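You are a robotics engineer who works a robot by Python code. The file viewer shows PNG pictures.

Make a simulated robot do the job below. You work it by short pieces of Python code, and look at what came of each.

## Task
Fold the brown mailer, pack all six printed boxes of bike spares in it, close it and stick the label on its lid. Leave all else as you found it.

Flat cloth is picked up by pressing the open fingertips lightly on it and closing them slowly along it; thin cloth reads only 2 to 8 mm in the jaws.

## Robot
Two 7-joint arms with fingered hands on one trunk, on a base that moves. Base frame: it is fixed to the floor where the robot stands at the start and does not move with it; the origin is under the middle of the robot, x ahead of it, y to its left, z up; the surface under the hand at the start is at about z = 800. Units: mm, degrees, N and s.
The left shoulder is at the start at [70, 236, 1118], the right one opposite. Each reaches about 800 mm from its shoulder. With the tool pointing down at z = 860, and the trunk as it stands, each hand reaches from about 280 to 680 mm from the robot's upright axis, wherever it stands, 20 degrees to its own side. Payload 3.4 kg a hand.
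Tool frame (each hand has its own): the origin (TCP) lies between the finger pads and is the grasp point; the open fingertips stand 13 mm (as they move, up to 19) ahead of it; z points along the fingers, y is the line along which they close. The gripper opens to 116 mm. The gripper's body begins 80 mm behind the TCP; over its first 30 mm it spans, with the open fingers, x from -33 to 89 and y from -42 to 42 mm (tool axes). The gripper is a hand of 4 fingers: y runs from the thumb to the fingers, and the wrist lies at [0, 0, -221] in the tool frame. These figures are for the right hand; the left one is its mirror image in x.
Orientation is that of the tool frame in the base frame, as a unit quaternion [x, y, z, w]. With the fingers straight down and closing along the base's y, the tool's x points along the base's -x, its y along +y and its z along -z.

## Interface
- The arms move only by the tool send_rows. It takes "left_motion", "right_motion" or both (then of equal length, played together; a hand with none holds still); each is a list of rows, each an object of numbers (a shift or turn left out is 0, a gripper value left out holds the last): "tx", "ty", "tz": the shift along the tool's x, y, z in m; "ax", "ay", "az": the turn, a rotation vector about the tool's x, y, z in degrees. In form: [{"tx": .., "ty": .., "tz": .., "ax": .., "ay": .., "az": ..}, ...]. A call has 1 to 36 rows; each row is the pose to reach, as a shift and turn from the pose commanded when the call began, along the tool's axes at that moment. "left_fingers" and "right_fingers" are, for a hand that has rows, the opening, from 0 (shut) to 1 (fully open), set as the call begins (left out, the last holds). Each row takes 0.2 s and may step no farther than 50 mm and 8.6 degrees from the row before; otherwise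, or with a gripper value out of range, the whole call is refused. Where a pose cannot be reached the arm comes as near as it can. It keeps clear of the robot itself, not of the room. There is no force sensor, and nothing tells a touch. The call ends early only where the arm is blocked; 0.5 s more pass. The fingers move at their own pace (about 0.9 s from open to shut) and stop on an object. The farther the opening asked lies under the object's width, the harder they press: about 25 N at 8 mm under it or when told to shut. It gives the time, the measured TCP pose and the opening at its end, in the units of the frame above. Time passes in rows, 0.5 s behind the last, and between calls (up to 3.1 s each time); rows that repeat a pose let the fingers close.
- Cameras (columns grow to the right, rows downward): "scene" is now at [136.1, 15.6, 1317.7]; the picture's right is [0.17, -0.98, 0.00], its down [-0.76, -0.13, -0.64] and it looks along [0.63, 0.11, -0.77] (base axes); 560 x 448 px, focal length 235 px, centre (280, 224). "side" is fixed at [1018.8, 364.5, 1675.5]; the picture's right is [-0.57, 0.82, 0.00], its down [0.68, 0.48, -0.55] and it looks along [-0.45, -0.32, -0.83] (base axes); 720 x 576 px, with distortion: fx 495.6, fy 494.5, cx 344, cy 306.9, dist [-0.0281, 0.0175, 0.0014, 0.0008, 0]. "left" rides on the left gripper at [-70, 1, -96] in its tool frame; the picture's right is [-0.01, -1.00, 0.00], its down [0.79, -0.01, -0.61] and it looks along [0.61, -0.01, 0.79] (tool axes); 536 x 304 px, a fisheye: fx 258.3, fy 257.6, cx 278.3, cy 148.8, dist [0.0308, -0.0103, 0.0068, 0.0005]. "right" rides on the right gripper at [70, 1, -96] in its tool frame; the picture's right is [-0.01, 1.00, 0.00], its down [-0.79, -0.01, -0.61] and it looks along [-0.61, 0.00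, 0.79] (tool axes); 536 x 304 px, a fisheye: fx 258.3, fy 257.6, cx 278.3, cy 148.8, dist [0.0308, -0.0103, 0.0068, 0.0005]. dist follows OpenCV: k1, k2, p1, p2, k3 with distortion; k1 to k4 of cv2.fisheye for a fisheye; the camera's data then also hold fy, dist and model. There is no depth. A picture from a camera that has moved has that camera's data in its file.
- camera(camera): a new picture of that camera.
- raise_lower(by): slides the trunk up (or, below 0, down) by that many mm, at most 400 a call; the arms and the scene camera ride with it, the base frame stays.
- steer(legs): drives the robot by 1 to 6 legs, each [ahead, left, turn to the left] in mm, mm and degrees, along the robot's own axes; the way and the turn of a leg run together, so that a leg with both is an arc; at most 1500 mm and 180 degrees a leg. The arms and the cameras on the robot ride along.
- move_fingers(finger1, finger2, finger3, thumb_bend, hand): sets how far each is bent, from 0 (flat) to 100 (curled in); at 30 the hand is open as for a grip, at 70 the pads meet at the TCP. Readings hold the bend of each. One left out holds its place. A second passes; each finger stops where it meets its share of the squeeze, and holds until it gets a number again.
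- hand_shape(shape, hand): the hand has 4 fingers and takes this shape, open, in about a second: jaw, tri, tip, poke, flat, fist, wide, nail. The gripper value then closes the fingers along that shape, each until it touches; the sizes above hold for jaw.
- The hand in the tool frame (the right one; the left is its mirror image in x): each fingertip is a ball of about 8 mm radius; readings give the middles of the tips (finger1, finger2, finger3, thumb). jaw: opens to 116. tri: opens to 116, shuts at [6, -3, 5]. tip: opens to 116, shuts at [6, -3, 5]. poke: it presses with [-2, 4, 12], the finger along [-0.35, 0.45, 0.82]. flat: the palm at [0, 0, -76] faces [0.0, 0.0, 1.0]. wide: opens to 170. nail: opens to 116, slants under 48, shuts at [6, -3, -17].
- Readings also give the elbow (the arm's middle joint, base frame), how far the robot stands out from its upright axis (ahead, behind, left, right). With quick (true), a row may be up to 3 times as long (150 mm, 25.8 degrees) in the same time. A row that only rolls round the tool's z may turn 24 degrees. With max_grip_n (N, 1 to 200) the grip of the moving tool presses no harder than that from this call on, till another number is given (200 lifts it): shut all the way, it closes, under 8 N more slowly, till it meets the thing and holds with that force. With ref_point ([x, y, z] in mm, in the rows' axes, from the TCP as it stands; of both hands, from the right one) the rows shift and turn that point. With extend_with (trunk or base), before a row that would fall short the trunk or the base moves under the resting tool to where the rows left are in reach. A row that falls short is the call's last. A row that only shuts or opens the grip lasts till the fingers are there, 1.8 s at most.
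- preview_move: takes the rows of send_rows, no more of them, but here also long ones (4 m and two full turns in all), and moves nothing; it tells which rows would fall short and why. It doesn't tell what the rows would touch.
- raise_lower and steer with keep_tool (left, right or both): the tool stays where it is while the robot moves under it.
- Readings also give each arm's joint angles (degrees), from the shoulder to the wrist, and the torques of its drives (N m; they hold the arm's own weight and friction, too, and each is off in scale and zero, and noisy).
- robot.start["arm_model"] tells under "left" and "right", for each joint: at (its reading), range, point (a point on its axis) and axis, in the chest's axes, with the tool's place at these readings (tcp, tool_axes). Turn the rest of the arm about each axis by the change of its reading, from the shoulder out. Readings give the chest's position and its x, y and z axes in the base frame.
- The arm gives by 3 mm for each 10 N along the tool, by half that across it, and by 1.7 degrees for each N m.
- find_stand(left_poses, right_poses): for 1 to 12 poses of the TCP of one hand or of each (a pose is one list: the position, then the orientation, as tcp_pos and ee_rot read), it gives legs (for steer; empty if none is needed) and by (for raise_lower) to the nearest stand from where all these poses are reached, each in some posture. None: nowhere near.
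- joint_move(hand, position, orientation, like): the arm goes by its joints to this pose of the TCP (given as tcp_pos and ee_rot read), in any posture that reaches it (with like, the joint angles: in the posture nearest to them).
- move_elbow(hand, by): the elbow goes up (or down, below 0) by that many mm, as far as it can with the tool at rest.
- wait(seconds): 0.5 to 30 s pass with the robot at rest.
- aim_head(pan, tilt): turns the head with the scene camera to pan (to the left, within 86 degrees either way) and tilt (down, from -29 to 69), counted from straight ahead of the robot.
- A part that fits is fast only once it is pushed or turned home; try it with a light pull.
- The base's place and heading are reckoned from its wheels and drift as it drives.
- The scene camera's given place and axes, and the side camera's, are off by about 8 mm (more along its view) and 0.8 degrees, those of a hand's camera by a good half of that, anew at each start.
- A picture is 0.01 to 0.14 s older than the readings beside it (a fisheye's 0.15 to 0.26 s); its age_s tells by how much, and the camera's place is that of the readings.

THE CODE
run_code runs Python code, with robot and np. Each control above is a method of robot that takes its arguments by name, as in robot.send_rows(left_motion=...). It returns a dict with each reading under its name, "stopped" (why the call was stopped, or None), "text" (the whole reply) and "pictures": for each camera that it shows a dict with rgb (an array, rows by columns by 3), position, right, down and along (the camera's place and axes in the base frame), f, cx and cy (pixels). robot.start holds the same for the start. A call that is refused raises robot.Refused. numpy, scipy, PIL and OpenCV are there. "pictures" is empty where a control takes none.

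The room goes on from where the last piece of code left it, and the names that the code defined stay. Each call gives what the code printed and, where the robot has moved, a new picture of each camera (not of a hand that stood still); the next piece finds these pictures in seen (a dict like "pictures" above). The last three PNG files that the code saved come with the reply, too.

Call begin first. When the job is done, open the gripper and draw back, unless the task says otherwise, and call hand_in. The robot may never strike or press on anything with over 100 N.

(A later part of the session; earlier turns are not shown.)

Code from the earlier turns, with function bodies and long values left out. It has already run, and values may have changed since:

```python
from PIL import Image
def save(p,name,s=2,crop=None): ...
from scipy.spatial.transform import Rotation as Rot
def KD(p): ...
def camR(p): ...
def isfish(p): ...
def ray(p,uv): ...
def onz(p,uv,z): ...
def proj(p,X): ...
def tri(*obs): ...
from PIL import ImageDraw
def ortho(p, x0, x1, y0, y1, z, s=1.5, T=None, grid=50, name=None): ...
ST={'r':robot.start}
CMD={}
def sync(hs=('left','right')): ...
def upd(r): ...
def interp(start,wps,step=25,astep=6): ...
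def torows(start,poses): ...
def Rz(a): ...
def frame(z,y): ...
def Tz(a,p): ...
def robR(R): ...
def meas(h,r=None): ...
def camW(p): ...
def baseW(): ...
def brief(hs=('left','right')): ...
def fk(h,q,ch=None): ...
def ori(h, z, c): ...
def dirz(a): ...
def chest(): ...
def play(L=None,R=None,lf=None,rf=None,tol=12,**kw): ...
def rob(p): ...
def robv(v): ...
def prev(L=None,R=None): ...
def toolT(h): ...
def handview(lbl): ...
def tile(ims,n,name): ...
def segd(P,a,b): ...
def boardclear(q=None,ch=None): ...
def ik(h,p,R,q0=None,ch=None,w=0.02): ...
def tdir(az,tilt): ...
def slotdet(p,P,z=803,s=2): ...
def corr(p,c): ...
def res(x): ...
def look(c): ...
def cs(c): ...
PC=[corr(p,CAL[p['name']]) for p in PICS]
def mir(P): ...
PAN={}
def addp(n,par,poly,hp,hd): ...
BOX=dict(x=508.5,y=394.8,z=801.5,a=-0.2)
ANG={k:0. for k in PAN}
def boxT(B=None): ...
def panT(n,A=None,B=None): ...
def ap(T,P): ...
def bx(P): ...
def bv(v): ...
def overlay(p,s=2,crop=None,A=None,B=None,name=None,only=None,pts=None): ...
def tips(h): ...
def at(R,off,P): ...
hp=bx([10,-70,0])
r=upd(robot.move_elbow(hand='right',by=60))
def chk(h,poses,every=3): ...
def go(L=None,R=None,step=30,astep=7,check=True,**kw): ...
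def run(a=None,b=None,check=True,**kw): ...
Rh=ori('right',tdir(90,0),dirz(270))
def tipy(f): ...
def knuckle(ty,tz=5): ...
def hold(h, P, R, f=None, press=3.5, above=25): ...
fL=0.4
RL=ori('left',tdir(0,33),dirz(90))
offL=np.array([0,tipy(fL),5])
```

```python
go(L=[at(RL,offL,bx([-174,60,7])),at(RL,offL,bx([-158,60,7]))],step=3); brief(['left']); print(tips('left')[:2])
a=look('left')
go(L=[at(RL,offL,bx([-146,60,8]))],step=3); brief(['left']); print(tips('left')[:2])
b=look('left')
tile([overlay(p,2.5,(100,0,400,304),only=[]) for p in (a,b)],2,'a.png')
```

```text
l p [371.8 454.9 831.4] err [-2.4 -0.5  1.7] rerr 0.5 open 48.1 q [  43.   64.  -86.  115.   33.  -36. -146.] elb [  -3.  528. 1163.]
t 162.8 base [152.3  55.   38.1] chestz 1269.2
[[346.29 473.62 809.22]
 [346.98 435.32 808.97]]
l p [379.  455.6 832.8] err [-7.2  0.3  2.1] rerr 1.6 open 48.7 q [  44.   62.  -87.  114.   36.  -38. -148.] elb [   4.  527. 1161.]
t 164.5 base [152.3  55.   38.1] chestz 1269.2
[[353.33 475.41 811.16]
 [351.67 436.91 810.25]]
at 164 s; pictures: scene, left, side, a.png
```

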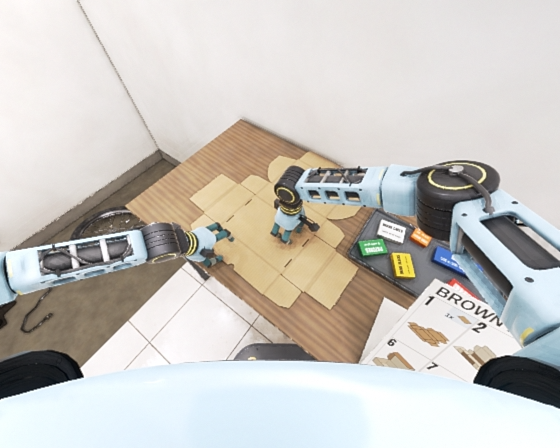

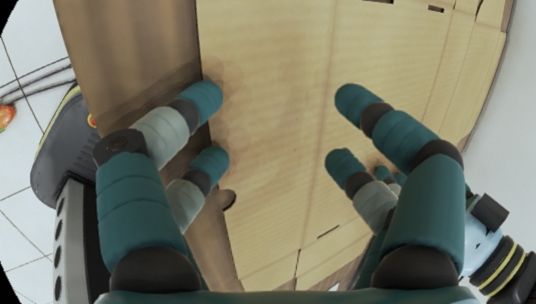

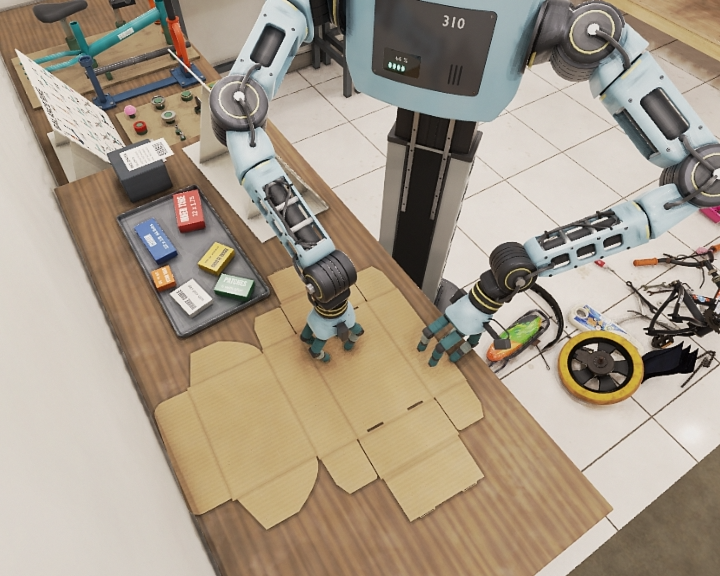

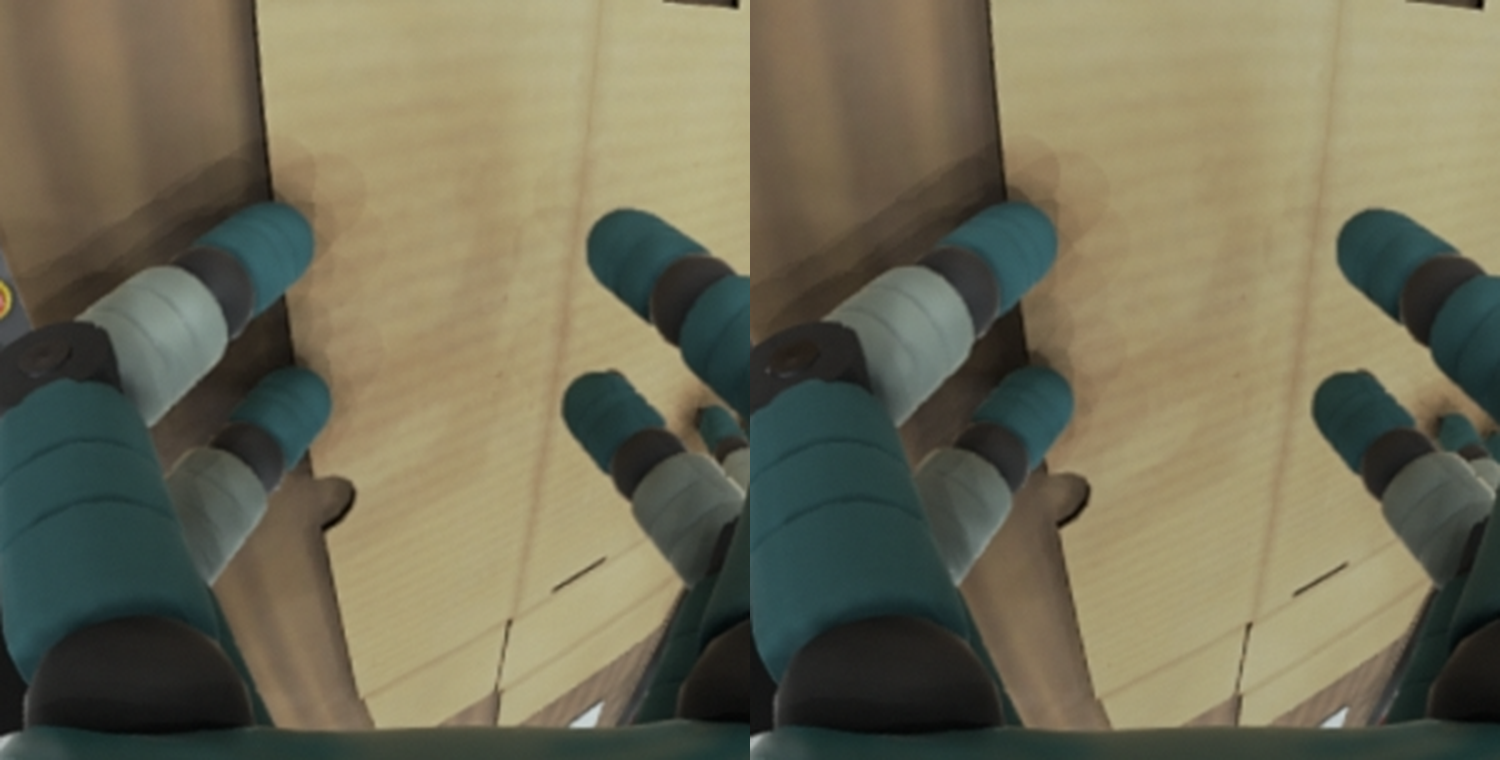

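```python
go(L=[at(RL,offL,bx([-153.5,60,8]))],step=5); brief(['left']); print(tips('left')[:2])
SLOT=np.array([[-43,-121.4,0],[43,-121.4,0],[-43,121.4,0],[43,121.4,0]])
def showo(p,name='o1.png',z=802.5,box=(310,920,80,720),s=2):
    I=ortho(p,*box,z,s,grid=20); d=ImageDraw.Draw(I,'RGBA')
    for n in PAN:
        P=ap(panT(n),PAN[n]['poly'])
        if abs(P[:,2]-801.5).max()<1: d.line([((box[3]-q[1])*s,(box[1]-q[0])*s) for q in np.r_[P,P[:1]]],fill=(255,0,0,160))
    I.save(name)
p=look('side')
for S in SLOT: print(slotdet(p,bx(S),802.5),bx(S))
go(L=[at(RL,offL,bx([-153,60,14])),at(RL,offL,bx([-151.5,60,24]))],step=3); brief(['left']); print(tips('left')[:2])
overlay(look('left'),2.5,(100,0,400,304),only=[],name='a.png')
```

```text
l p [372.7 455.6 829.8] err [-6.   0.3 -0.9] rerr 1.1 open 45.9 q [  43.   63.  -87.  114.   34.  -36. -147.] elb [  -2.  527. 1162.]
t 165.5 base [152.4  55.   38. ] chestz 1268.5
[[349.73 474.84 811.22]
 [349.83 436.24 809.85]]
None [465.08 273.55 801.5 ]
None [551.08 273.25 801.5 ]
[470.92 516.71 802.5 ] [465.92 516.35 801.5 ]
[557.42 515.24 802.5 ] [551.92 516.05 801.5 ]
l p [380.2 455.8 846.4] err [-0.4  0.5 -0.3] rerr 0.2 open 46.2 q [  44.   64.  -86.  116.   35.  -37. -147.] elb [   1.  531. 1167.]
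t 167.6 base [152.4  55.   38. ] chestz 1269.3
[[356.66 474.58 823.98]
 [357.52 436.89 826.2 ]]
at 168 s; pictures: scene, left, side, a.png
```

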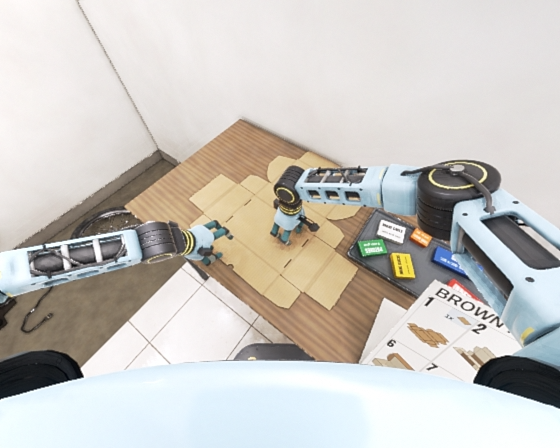

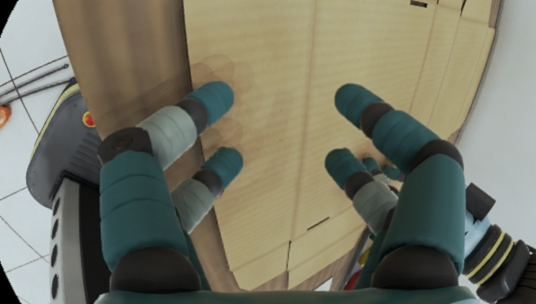

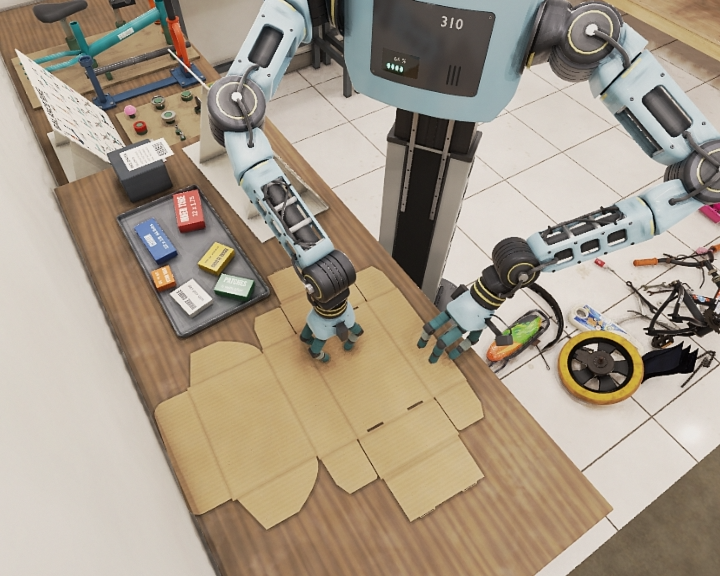

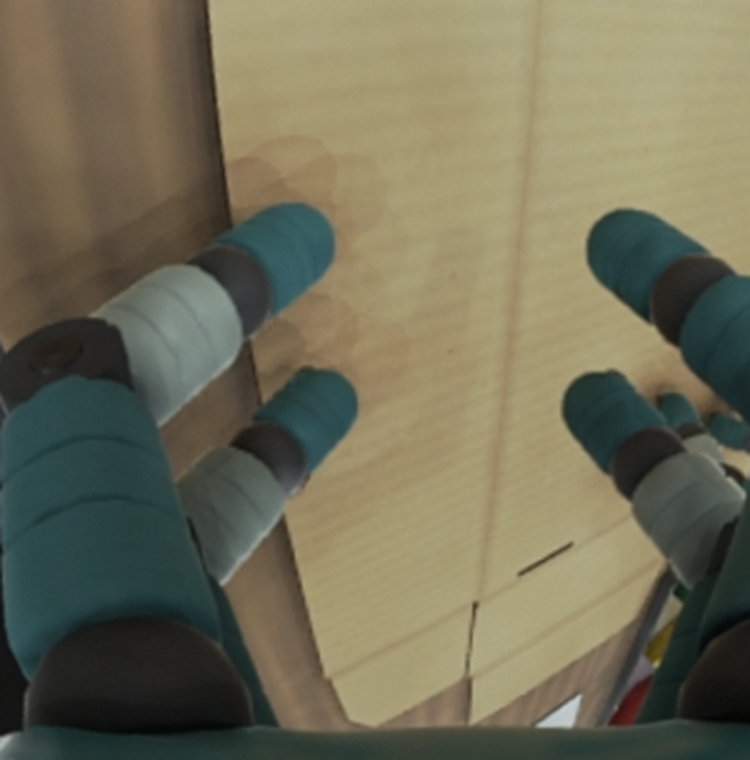

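```python
BOX.update(x=512.3,y=394.5,a=-0.8)
RL=ori('left',tdir(0,47),dirz(90))
go(L=[at(RL,offL,bx([-172,60,24]))],step=10)
for z in (10,7.5,6):
    play(L=[at(RL,offL,bx([-171,60,z]))]); print(z,(meas('left')[0]-CMD['left'][0]).round(1),tips('left')[:2].round(1).tolist())
for x in (-167,-165,-163,-161):
    play(L=[at(RL,offL,bx([x,60,7]))]); print(x,(meas('left')[0]-CMD['left'][0]).round(1),tips('left')[:2].round(1).tolist())
a=look('left')
go(L=[at(RL,offL,bx([-160.5,60,14])),at(RL,offL,bx([-159.5,60,22]))],step=3); brief(['left']); print(tips('left')[:2])
b=look('left')
tile([overlay(p,2.5,(100,0,400,304)) for p in (a,b)],2,'a.png')
```

```text
10 [-0.2  0.   0.4] [[340.9, 476.3, 812.8], [340.5, 437.7, 812.6]]
7.5 [-0.6 -0.9  0.3] [[340.5, 475.3, 810.2], [340.1, 436.7, 810.0]]
6 [-0.3 -1.3 -1.2] [[340.8, 474.9, 807.2], [340.4, 436.3, 807.0]]
-167 [-1.4  0.2 -0.4] [[344.5, 476.5, 807.4], [343.3, 437.8, 808.8]]
-165 [-1.  -0.2 -1.4] [[346.9, 476.1, 806.4], [345.7, 437.4, 807.8]]
-163 [-2.6 -0.3  0.1] [[347.2, 475.9, 808.0], [346.0, 437.2, 809.4]]
-161 [-3.1 -0.3 -0.7] [[348.0, 475.2, 807.3], [347.0, 437.8, 807.8]]
l p [370.9 456.9 849.9] err [-0.3  0.2  0.2] rerr 0.2 open 46.9 q [  28.   70.  -78.  117.    5.  -20. -126.] elb [ -41.  515. 1164.]
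t 176.2 base [152.4  55.   38. ] chestz 1268.8
[[353.36 476.12 824.23]
 [353.38 438.12 823.13]]
at 176 s; pictures: scene, left, side, a.png
```

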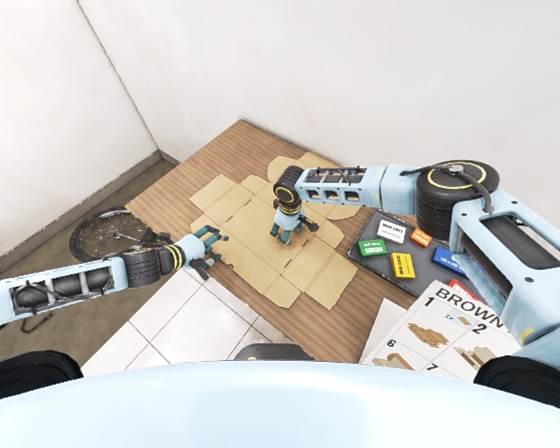

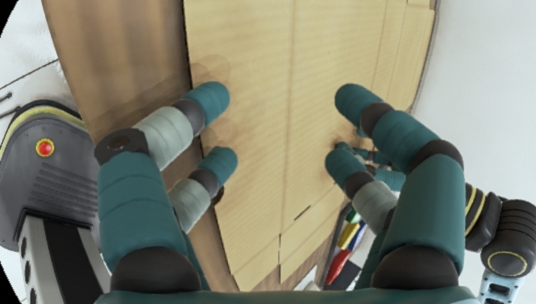

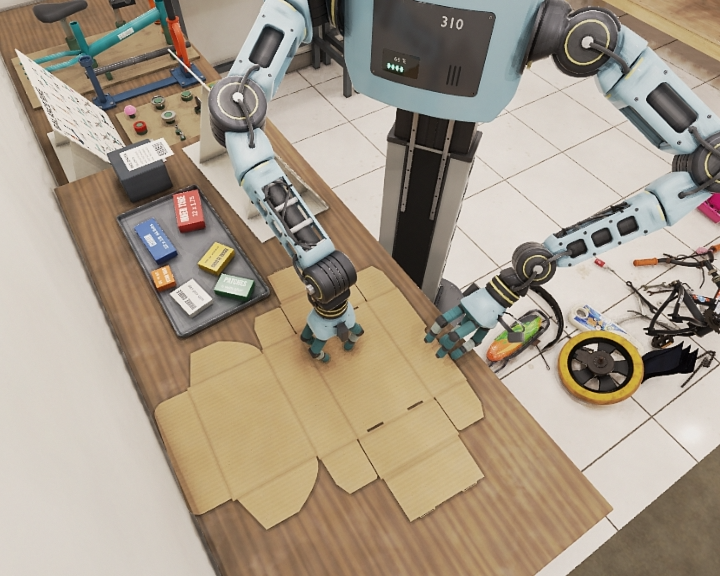

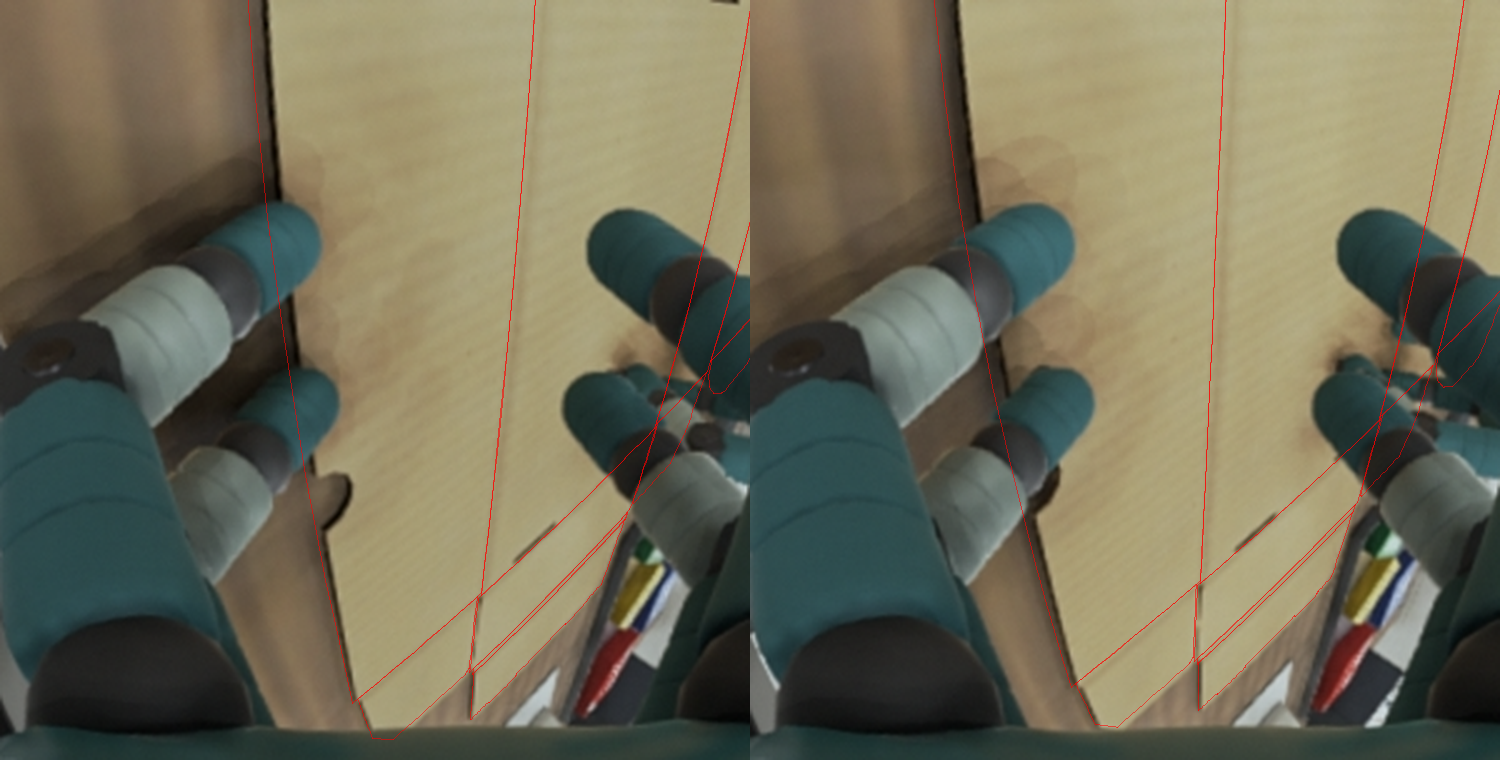

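```python
import time
BOX.update(x=513.8)
go(L=[at(RL,offL,bx([-172,60,22])),at(RL,offL,bx([-172,60,5]))],step=10)
for x in (-167,-164,-162,-160,-158):
    play(L=[at(RL,offL,bx([x,60,5]))]); print(x,(meas('left')[0]-CMD['left'][0]).round(1),tips('left')[:2].round(1).tolist())
a=look('left')
go(L=[at(RL,offL,bx([-158,60,10]))],step=2); print(tips('left')[:2]); b=look('left')
go(L=[at(RL,offL,bx([-157,60,16]))],step=2); print(tips('left')[:2]); c=look('left'); brief(['left'])
tile([overlay(p,3,(130,40,290,260),only=['F']) for p in (a,b,c)],3,'a.png')
```

```text
-167 [-1.6 -0.3  0.3] [[345.8, 475.1, 807.2], [347.4, 437.2, 807.6]]
-164 [-3.4  0.1 -0.1] [[346.5, 475.8, 806.3], [347.0, 438.2, 806.8]]
-162 [-4.7  1.2  0.5] [[347.1, 477.0, 807.0], [347.0, 438.8, 806.2]]
-160 [-6.2  1.2  0.4] [[347.9, 477.1, 806.4], [347.4, 438.7, 806.2]]
-158 [-7.1  0.4  1.5] [[348.9, 476.3, 807.7], [348.4, 437.9, 807.3]]
[[350.11 476.07 810.54]
 [349.79 438.57 809.53]]
[[350.41 474.98 815.14]
 [349.35 437.07 814.6 ]]
l p [368.7 455.8 841.6] err [-6.6 -0.9 -2.1] rerr 0.9 open 47.2 q [  30.   69.  -79.  116.    6.  -21. -127.] elb [ -37.  516. 1164.]
t 184.0 base [152.3  55.   38. ] chestz 1269.2
at 184 s; pictures: scene, left, side, a.png
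```

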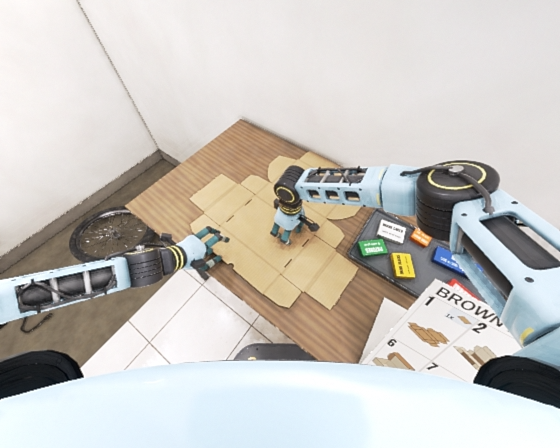

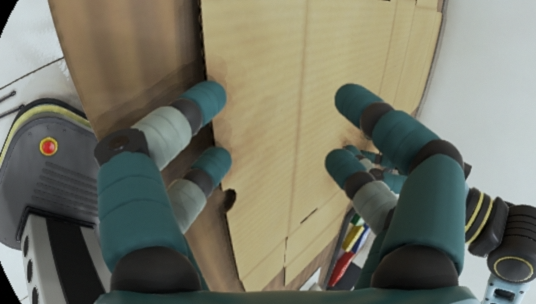

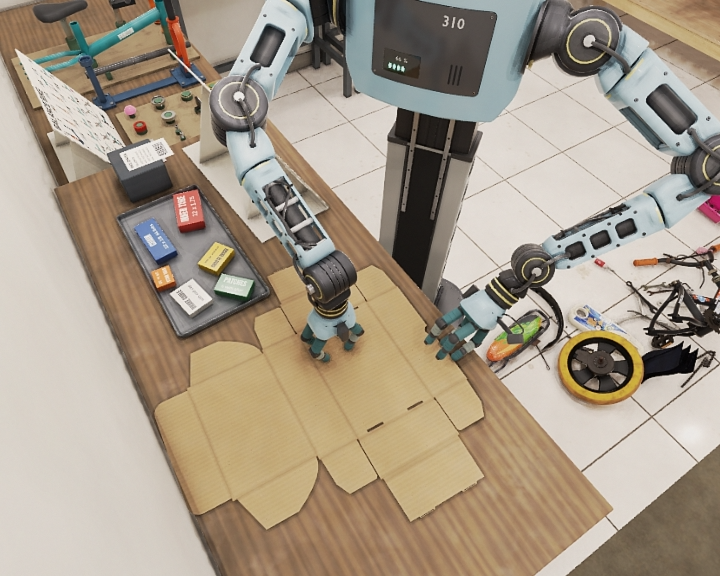

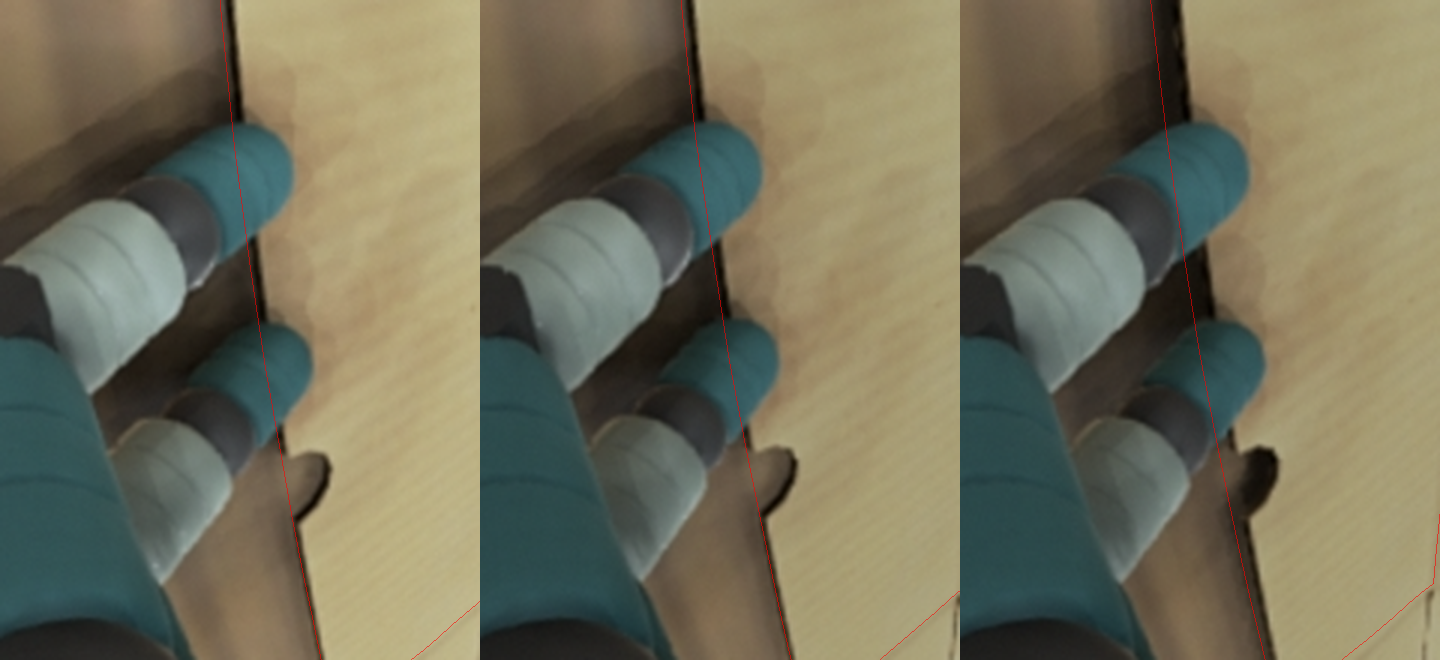

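```python
def arc(pose,c,ax,ang,n,turn=1.0):
    p,R=pose; c=np.array(c,float); ax=np.array(ax,float); out=[]
    for i in range(1,n+1):
        Q=Rot.from_rotvec(ax*np.radians(ang*i/n)); Q2=Rot.from_rotvec(ax*np.radians(ang*turn*i/n))
        out.append((c+Q.apply(p-c),Q2*R))
    return out
def hinge(n,A=None):
    T=panT(PAN[n]['par'],A); return ap(T,PAN[n]['hp']),T[:3,:3]@PAN[n]['hd']
c,ax=hinge('F')
run(arc(CMD['left'],c,ax,22,8)); brief(['left']); print(tips('left')[:2]); ANG['F']=28; a=look('left')
run(arc(CMD['left'],c,ax,27,8)); brief(['left']); print(tips('left')[:2]); ANG['F']=55; b=look('left')
tile([overlay(p,1.5,only=['F','eFL','eFR']) for p in (a,b)],2,'a.png')
```

```text
l p [390.5 456.4 861.7] err [-4.9 -0.  -0.8] rerr 0.9 open 47.0 q [  55.   59.  -89.  115.   48.  -50. -152.] elb [  29.  541. 1175.]
t 186.3 base [152.4  55.   38. ] chestz 1269.2
[[367.63 475.48 847.34]
 [360.84 437.41 842.74]]
l p [426.9 454.9 872.6] err [-0.4 -1.1 -0.7] rerr 0.3 open 46.7 q [  66.   36.  -89.   91.   70.  -79. -161.] elb [ 149.  528. 1169.]
t 188.5 base [152.3  55.   38. ] chestz 1269.1
[[395.93 474.69 868.7 ]
 [395.7  435.69 868.31]]
at 189 s; pictures: scene, left, side, a.png
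```

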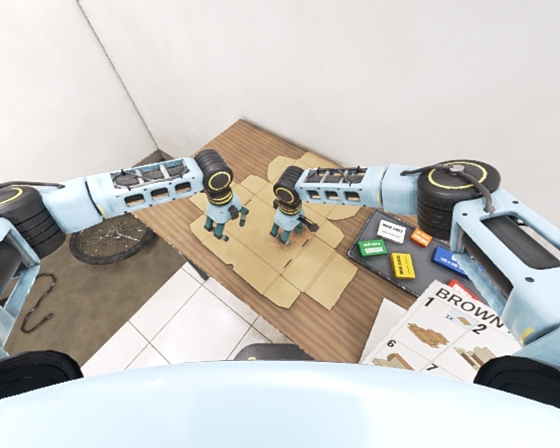

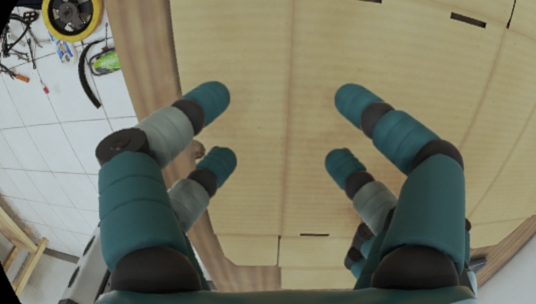

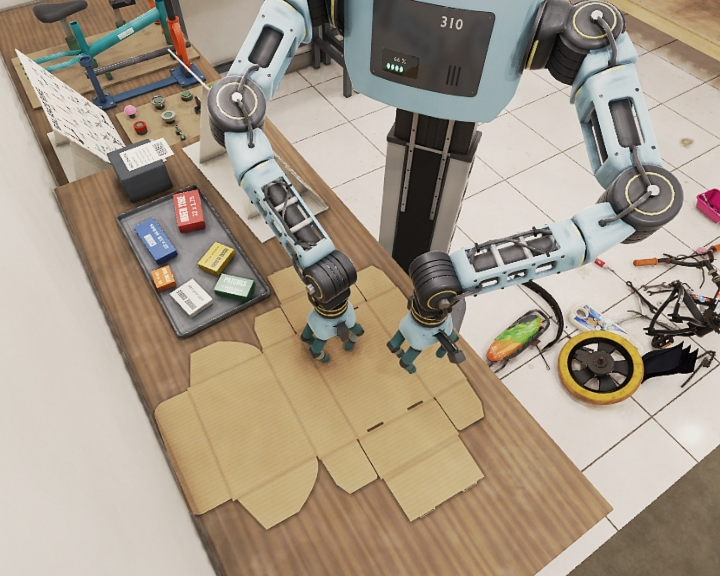

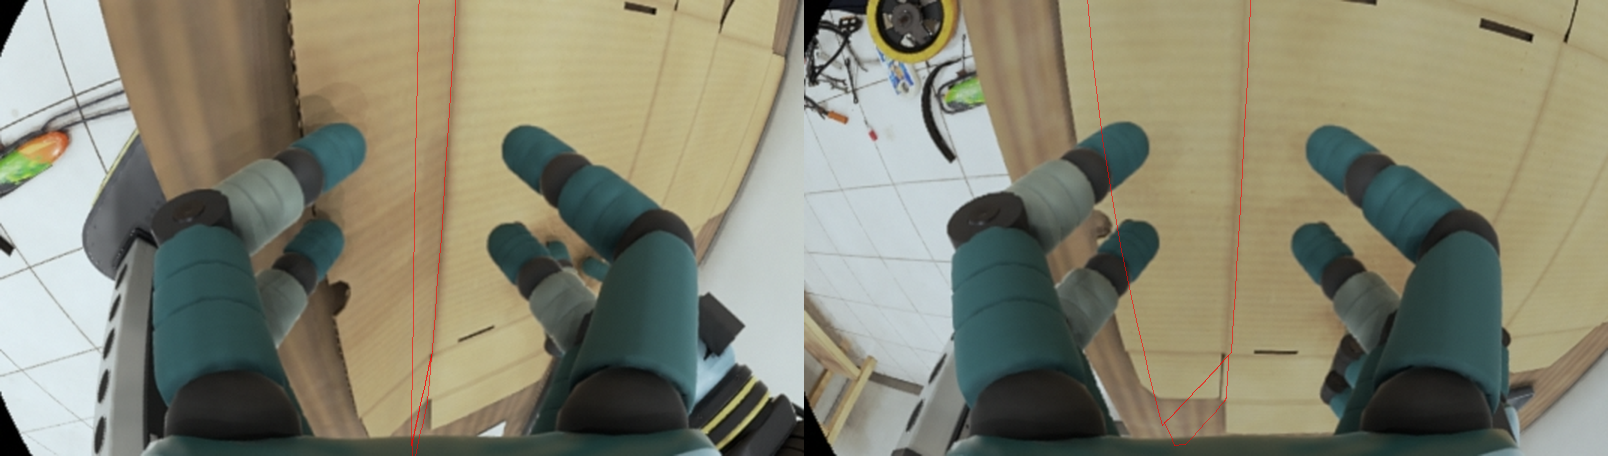

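```python
ANG['F']=0
RL=ori('left',tdir(0,47),dirz(90))
go(L=[at(RL,offL,bx([-175,60,40]))],step=20)
go(L=[at(RL,offL,bx([-172,60,5]))],step=10)
go(L=[at(RL,offL,bx([-158,60,5]))],step=3); brief(['left']); print(tips('left')[:2])
def edgepath(n,R,off,along,th,rho,pre,ball):
    # fingertip centres while lifting panel n by its edge; rho: edge radius, pre: preload, ball: centre minus contact (out, up)
    c,ax=hinge(n); out=np.cross([0,0,1],ax) ; out=out if np.dot(np.cross(ax,out),[0,0,1])>0 else -out
    P=[]
    for t,r_,b in zip(th,rho,ball):
        d=out*np.cos(np.radians(t))+np.array([0,0,1])*np.sin(np.radians(t))
        P.append(c+ax*along+d*r_+out*b[0]+np.array([0,0,b[1]]))
    return P
th=np.array([2,4,6,8,11,14,17,20,24,28,32,36,40,45,50]); 
rho=np.interp(th,[0,50],[71,71]); ball=[(6,np.interp(t,[0,10,50],[5,5.5,4])) for t in th]
P=edgepath('F',RL,offL,60,th,rho,0,ball); print(P[0],P[-1])
run([at(RL,offL,p_) for p_ in P]); brief(['left']); print(tips('left')[:2]); ANG['F']=50
overlay(look('left'),2,only=['F','eFL','eFR'],name='a.png')
```

```text
l p [367.1 456.2 834.2] err [-7.2 -0.5  1.5] rerr 0.7 open 47.7 q [  32.   68.  -82.  114.    3.  -20. -124.] elb [ -35.  517. 1164.]
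t 193.4 base [152.3  55.   38.1] chestz 1268.3
[[347.82 475.56 808.12]
 [347.57 436.86 808.94]]
[356.7  456.7  809.08] [382.01 456.35 859.89]
l p [392.7 456.2 888.3] err [-7.  -0.2  2.2] rerr 0.8 open 42.7 q [  44.   70.  -86.  121.   18.  -26. -133.] elb [ -24.  529. 1183.]
t 197.1 base [152.3  55.   38. ] chestz 1268.9
[[381.01 474.96 870.81]
 [379.56 438.28 870.54]]
at 197 s; pictures: scene, left, side, a.png
```

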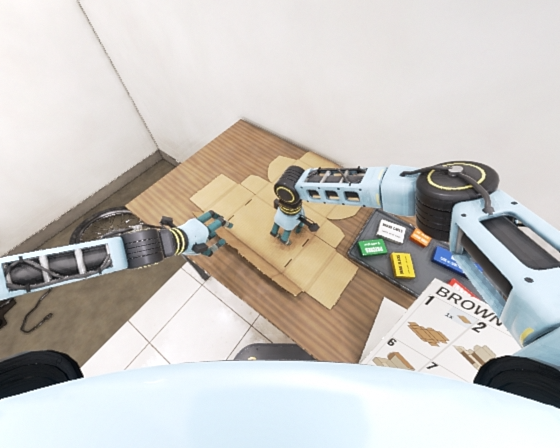

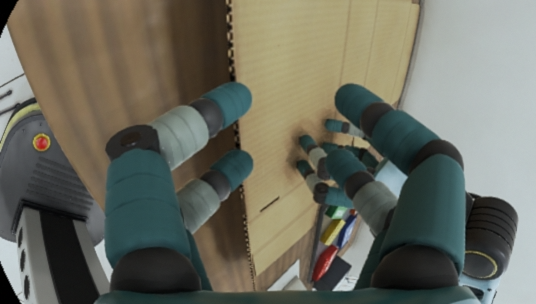

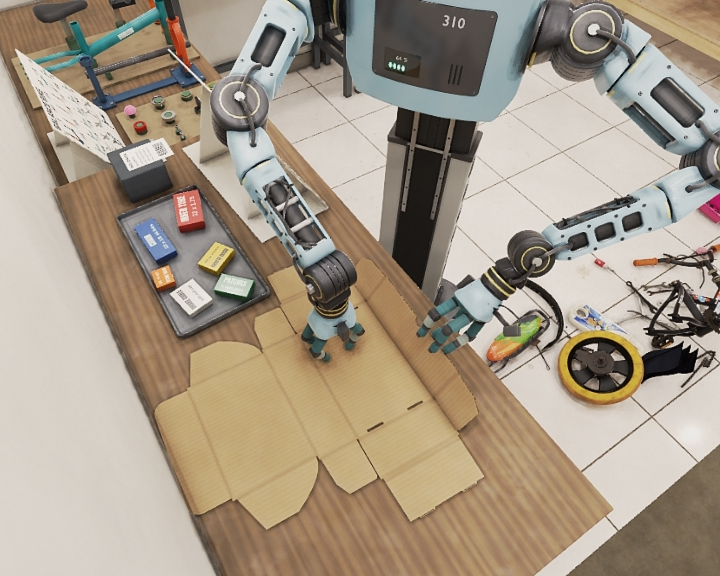

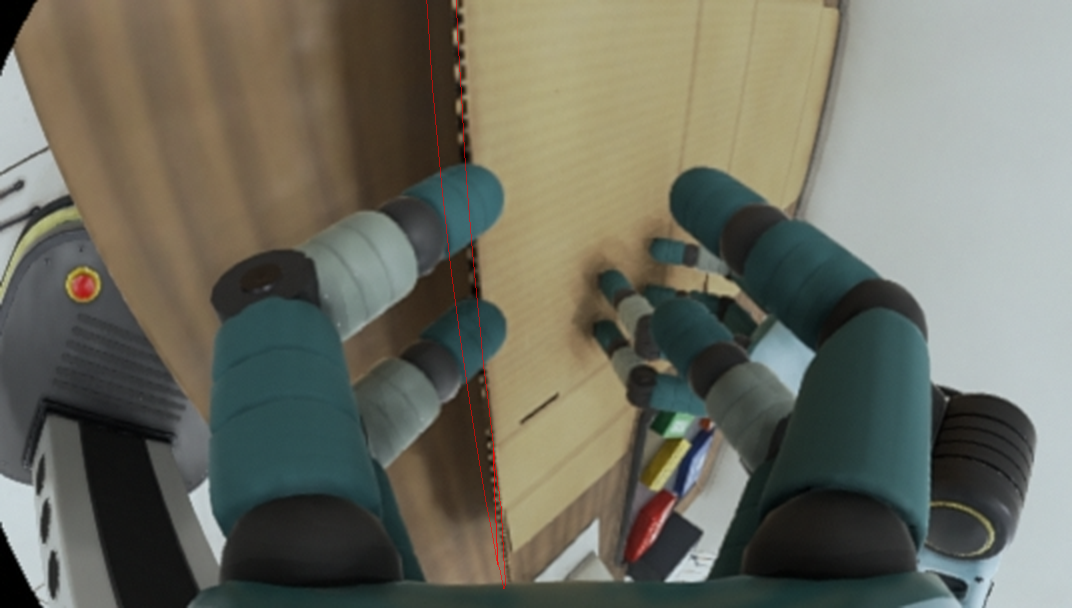

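```python
th=np.arange(55,111,5); rho=[78.5]*len(th)
ball=[(np.interp(t,[50,90,110],[1.2,2,4.5]),np.interp(t,[50,90,110],[-1.8,0,0])) for t in th]
P=edgepath('F',RL,offL,60,th,rho,0,ball)
run([at(RL,offL,p_) for p_ in P]); brief(['left']); print(tips('left')[:2]); ANG['F']=110
I1=overlay(look('left'),1.5,only=['F','eFL','eFR']); I2=overlay(look('side'),2,(250,220,520,480),only=['F','eFL','eFR'])
tile([I1,I2],2,'a.png')
```

```text
l p [475.2 455.1 907.1] err [ 1.6 -0.2  5.6] rerr 0.2 open 45.7 q [  52.   57.  -86.  112.   28.  -31. -138.] elb [  39.  536. 1165.]
t 200.1 base [152.3  55.   38. ] chestz 1268.2
[[458.79 474.58 882.54]
 [457.3  436.69 882.4 ]]
at 200 s; pictures: scene, left, side, a.png
```

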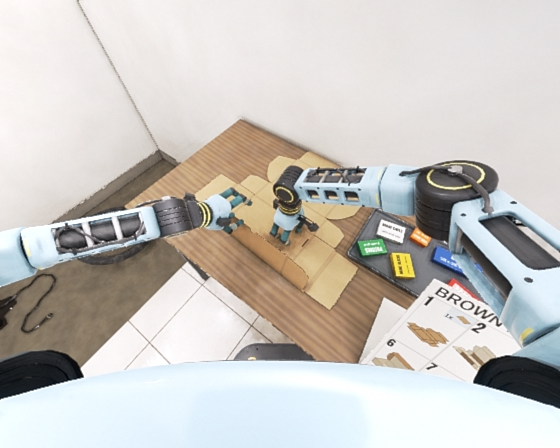

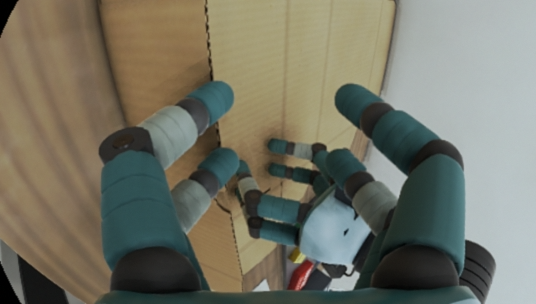

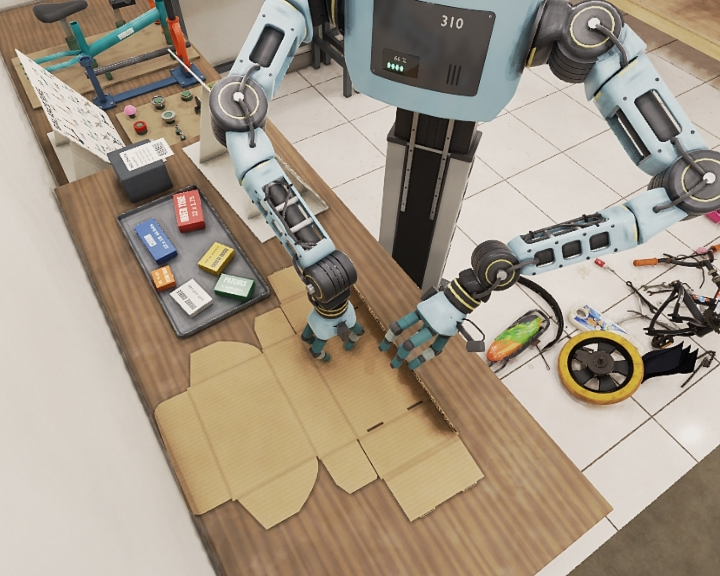

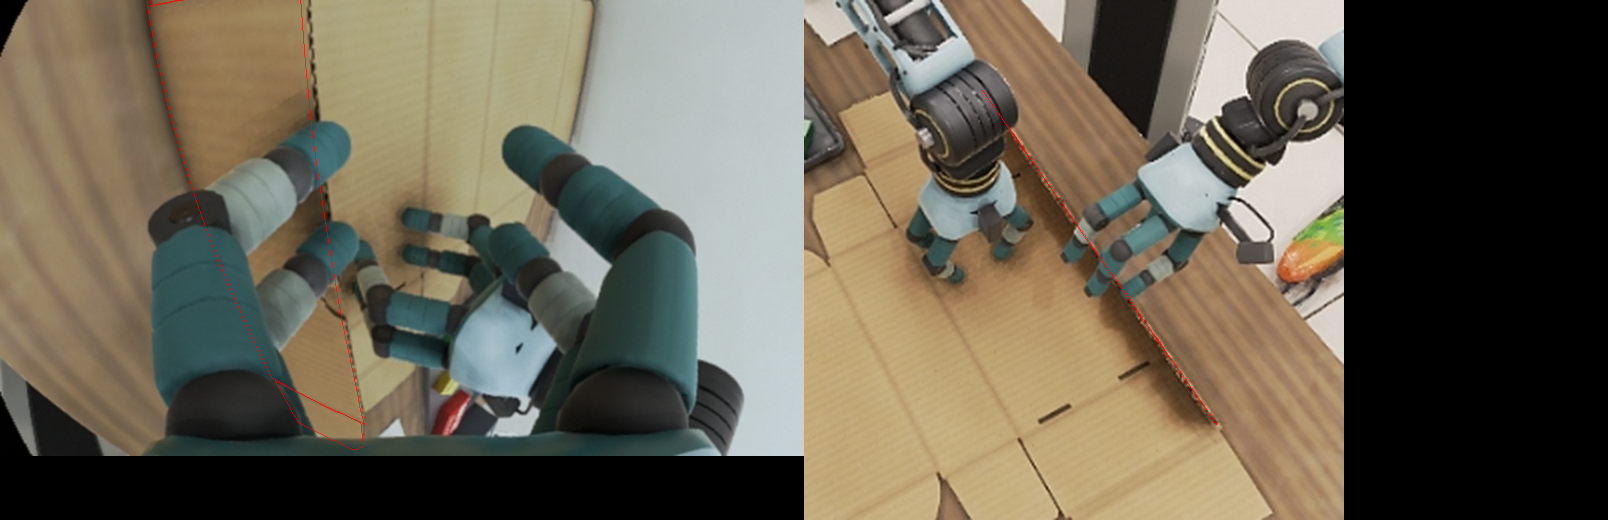

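```python
p0=CMD['left'][0]
go(L=[(p0+[-4,0,8],RL),(p0+[-50,0,15],RL),(p0+[-110,0,10],RL)],step=8)
def ang_from(p,n,uv,pt):
    # angle of crease n such that blank point pt (on n) projects nearest to uv
    A=dict(ANG); best=[]
    for t in np.arange(-20,200,0.5):
        A[n]=t; best.append((np.linalg.norm(proj(p,ap(panT(n,A),[*pt,0]))[0]-uv),t))
    return min(best)
def fan(p,n,angs,s=2,crop=None,only=None):
    I=None
    im=p['rgb']; crop=crop or (0,0,im.shape[1],im.shape[0])
    I=overlay(p,s,crop,only=[]); d=ImageDraw.Draw(I,'RGBA'); A=dict(ANG)
    for t in angs:
        A[n]=t
        for m in (only or [n]):
            P=ap(panT(m,A),PAN[m]['poly']); Q=np.concatenate([np.linspace(a,b,10) for a,b in zip(P,np.roll(P,-1,0))])
            uv=(proj(p,Q)+.5-np.array(crop[:2]))*s; d.line([tuple(x) for x in uv],fill=(255,0,0,110))
        uv=(proj(p,P[2])[0]+.5-np.array(crop[:2]))*s; d.text(tuple(uv),str(t),fill=(0,0,255))
    return I
a=look('side'); upd(robot.wait(seconds=5)); b=look('side')
tile([fan(p,'F',[30,50,70,90],3.5,(330,240,510,450),['F','eFL']) for p in (a,b)],2,'a.png')
```

```text
at 209 s; pictures: scene, left, side, a.png
```

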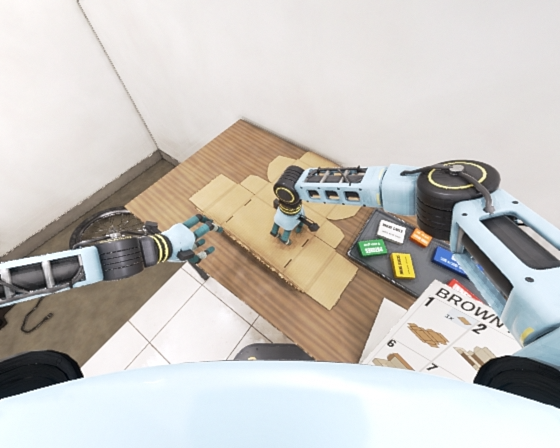

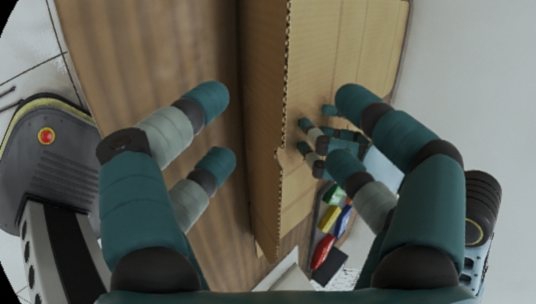

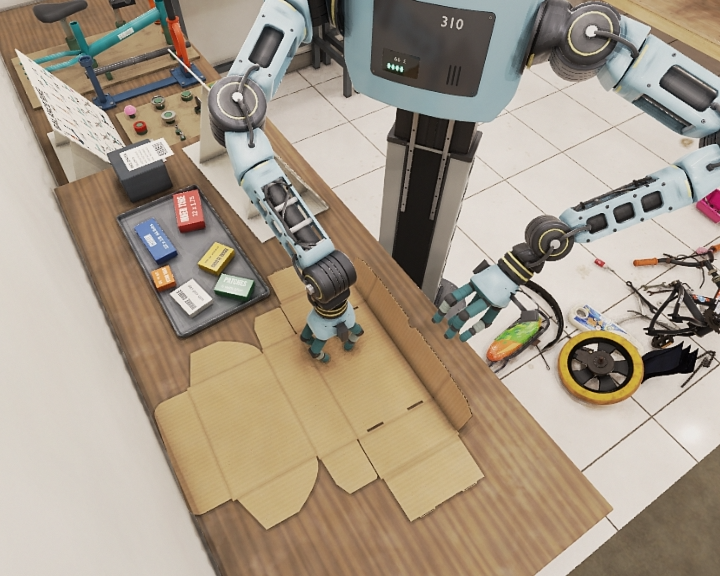

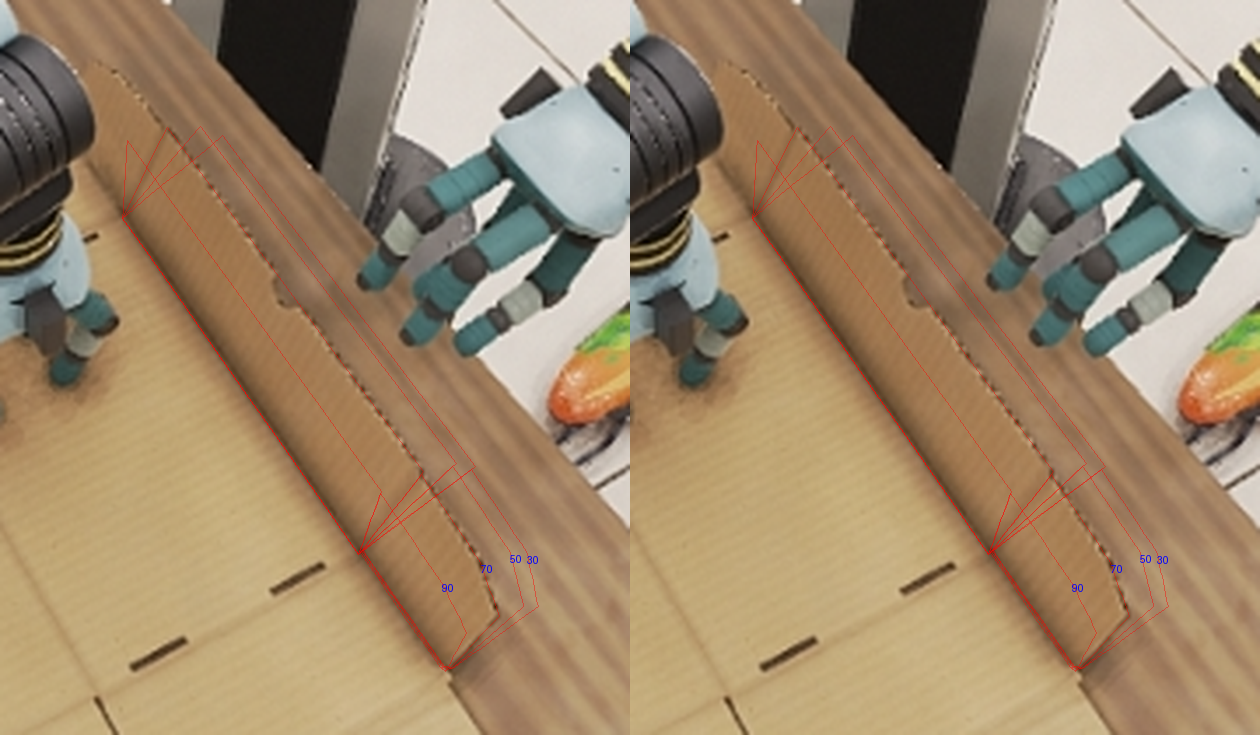

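```python
ANG['F']=70
go(L=[(CMD['left'][0]+[0,0,90],RL)],R=[(CMD['right'][0]+[0,0,20],Rh),([520,280,980],Rh)])
r=upd(robot.steer(legs=[[64,-44,0],[0,0,12]])); sync(); brief(); print(boardclear())
r=upd(robot.raise_lower(by=-50)); sync(); brief(); print(boardclear())
```

```text
l p [ 351.5  495.7 1001.4] err [0. 0. 0.] rerr 0.0 open 46.3 q [  54.   88.  -83.  141.   40.  -30. -144.] elb [ -95.  463. 1253.]
r p [540.7 358.1 980.2] err [0. 0. 0.] rerr 0.0 open 34.0 q [  94.   25. -106.  102.   90.  -75.  -66.] elb [ 690.  105. 1278.]
t 214.1 base [229.5  61.4  50.2] chestz 1269.4
155.3555690083798
l p [351.7 496.1 952.5] err [0. 0. 0.] rerr 0.0 open 46.3 q [  54.   88.  -82.  141.   40.  -30. -144.] elb [ -95.  464. 1200.]
r p [542.1 357.6 929.6] err [0. 0. 0.] rerr 0.0 open 34.0 q [  94.   25. -106.  102.   90.  -75.  -66.] elb [ 692.  102. 1228.]
t 215.3 base [229.5  61.4  50.2] chestz 1219.8
105.42884679749534
at 215 s; pictures: scene, right, left, side
```

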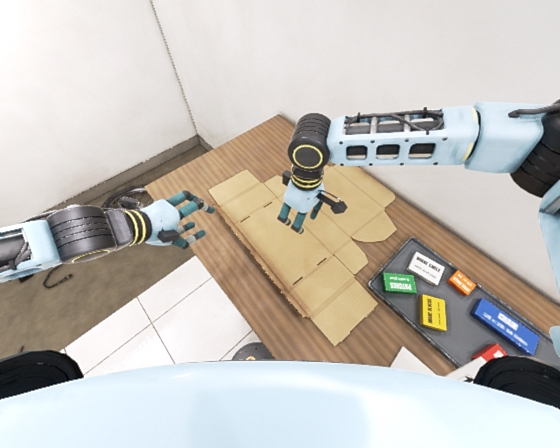

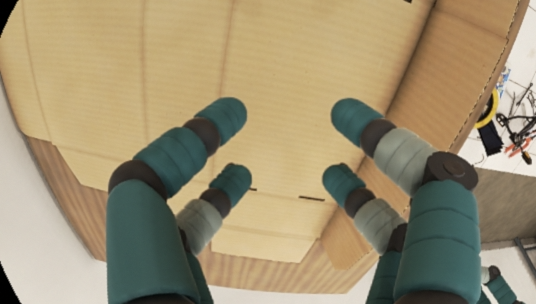

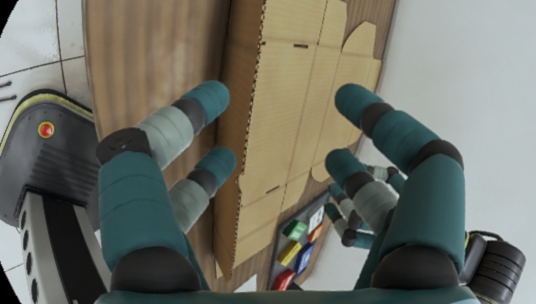

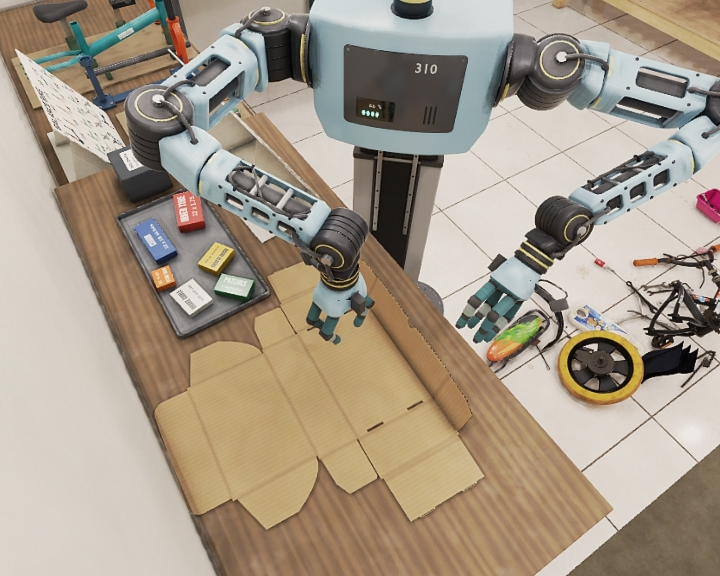

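```python
from matplotlib.path import Path as _P
```

```text
Traceback (most recent call last):
  File "code37", line 2, in <module>
    from matplotlib.path import Path as _P
ModuleNotFoundError: No module named 'matplotlib'
at 215 s; pictures: none, as the robot has not moved
```

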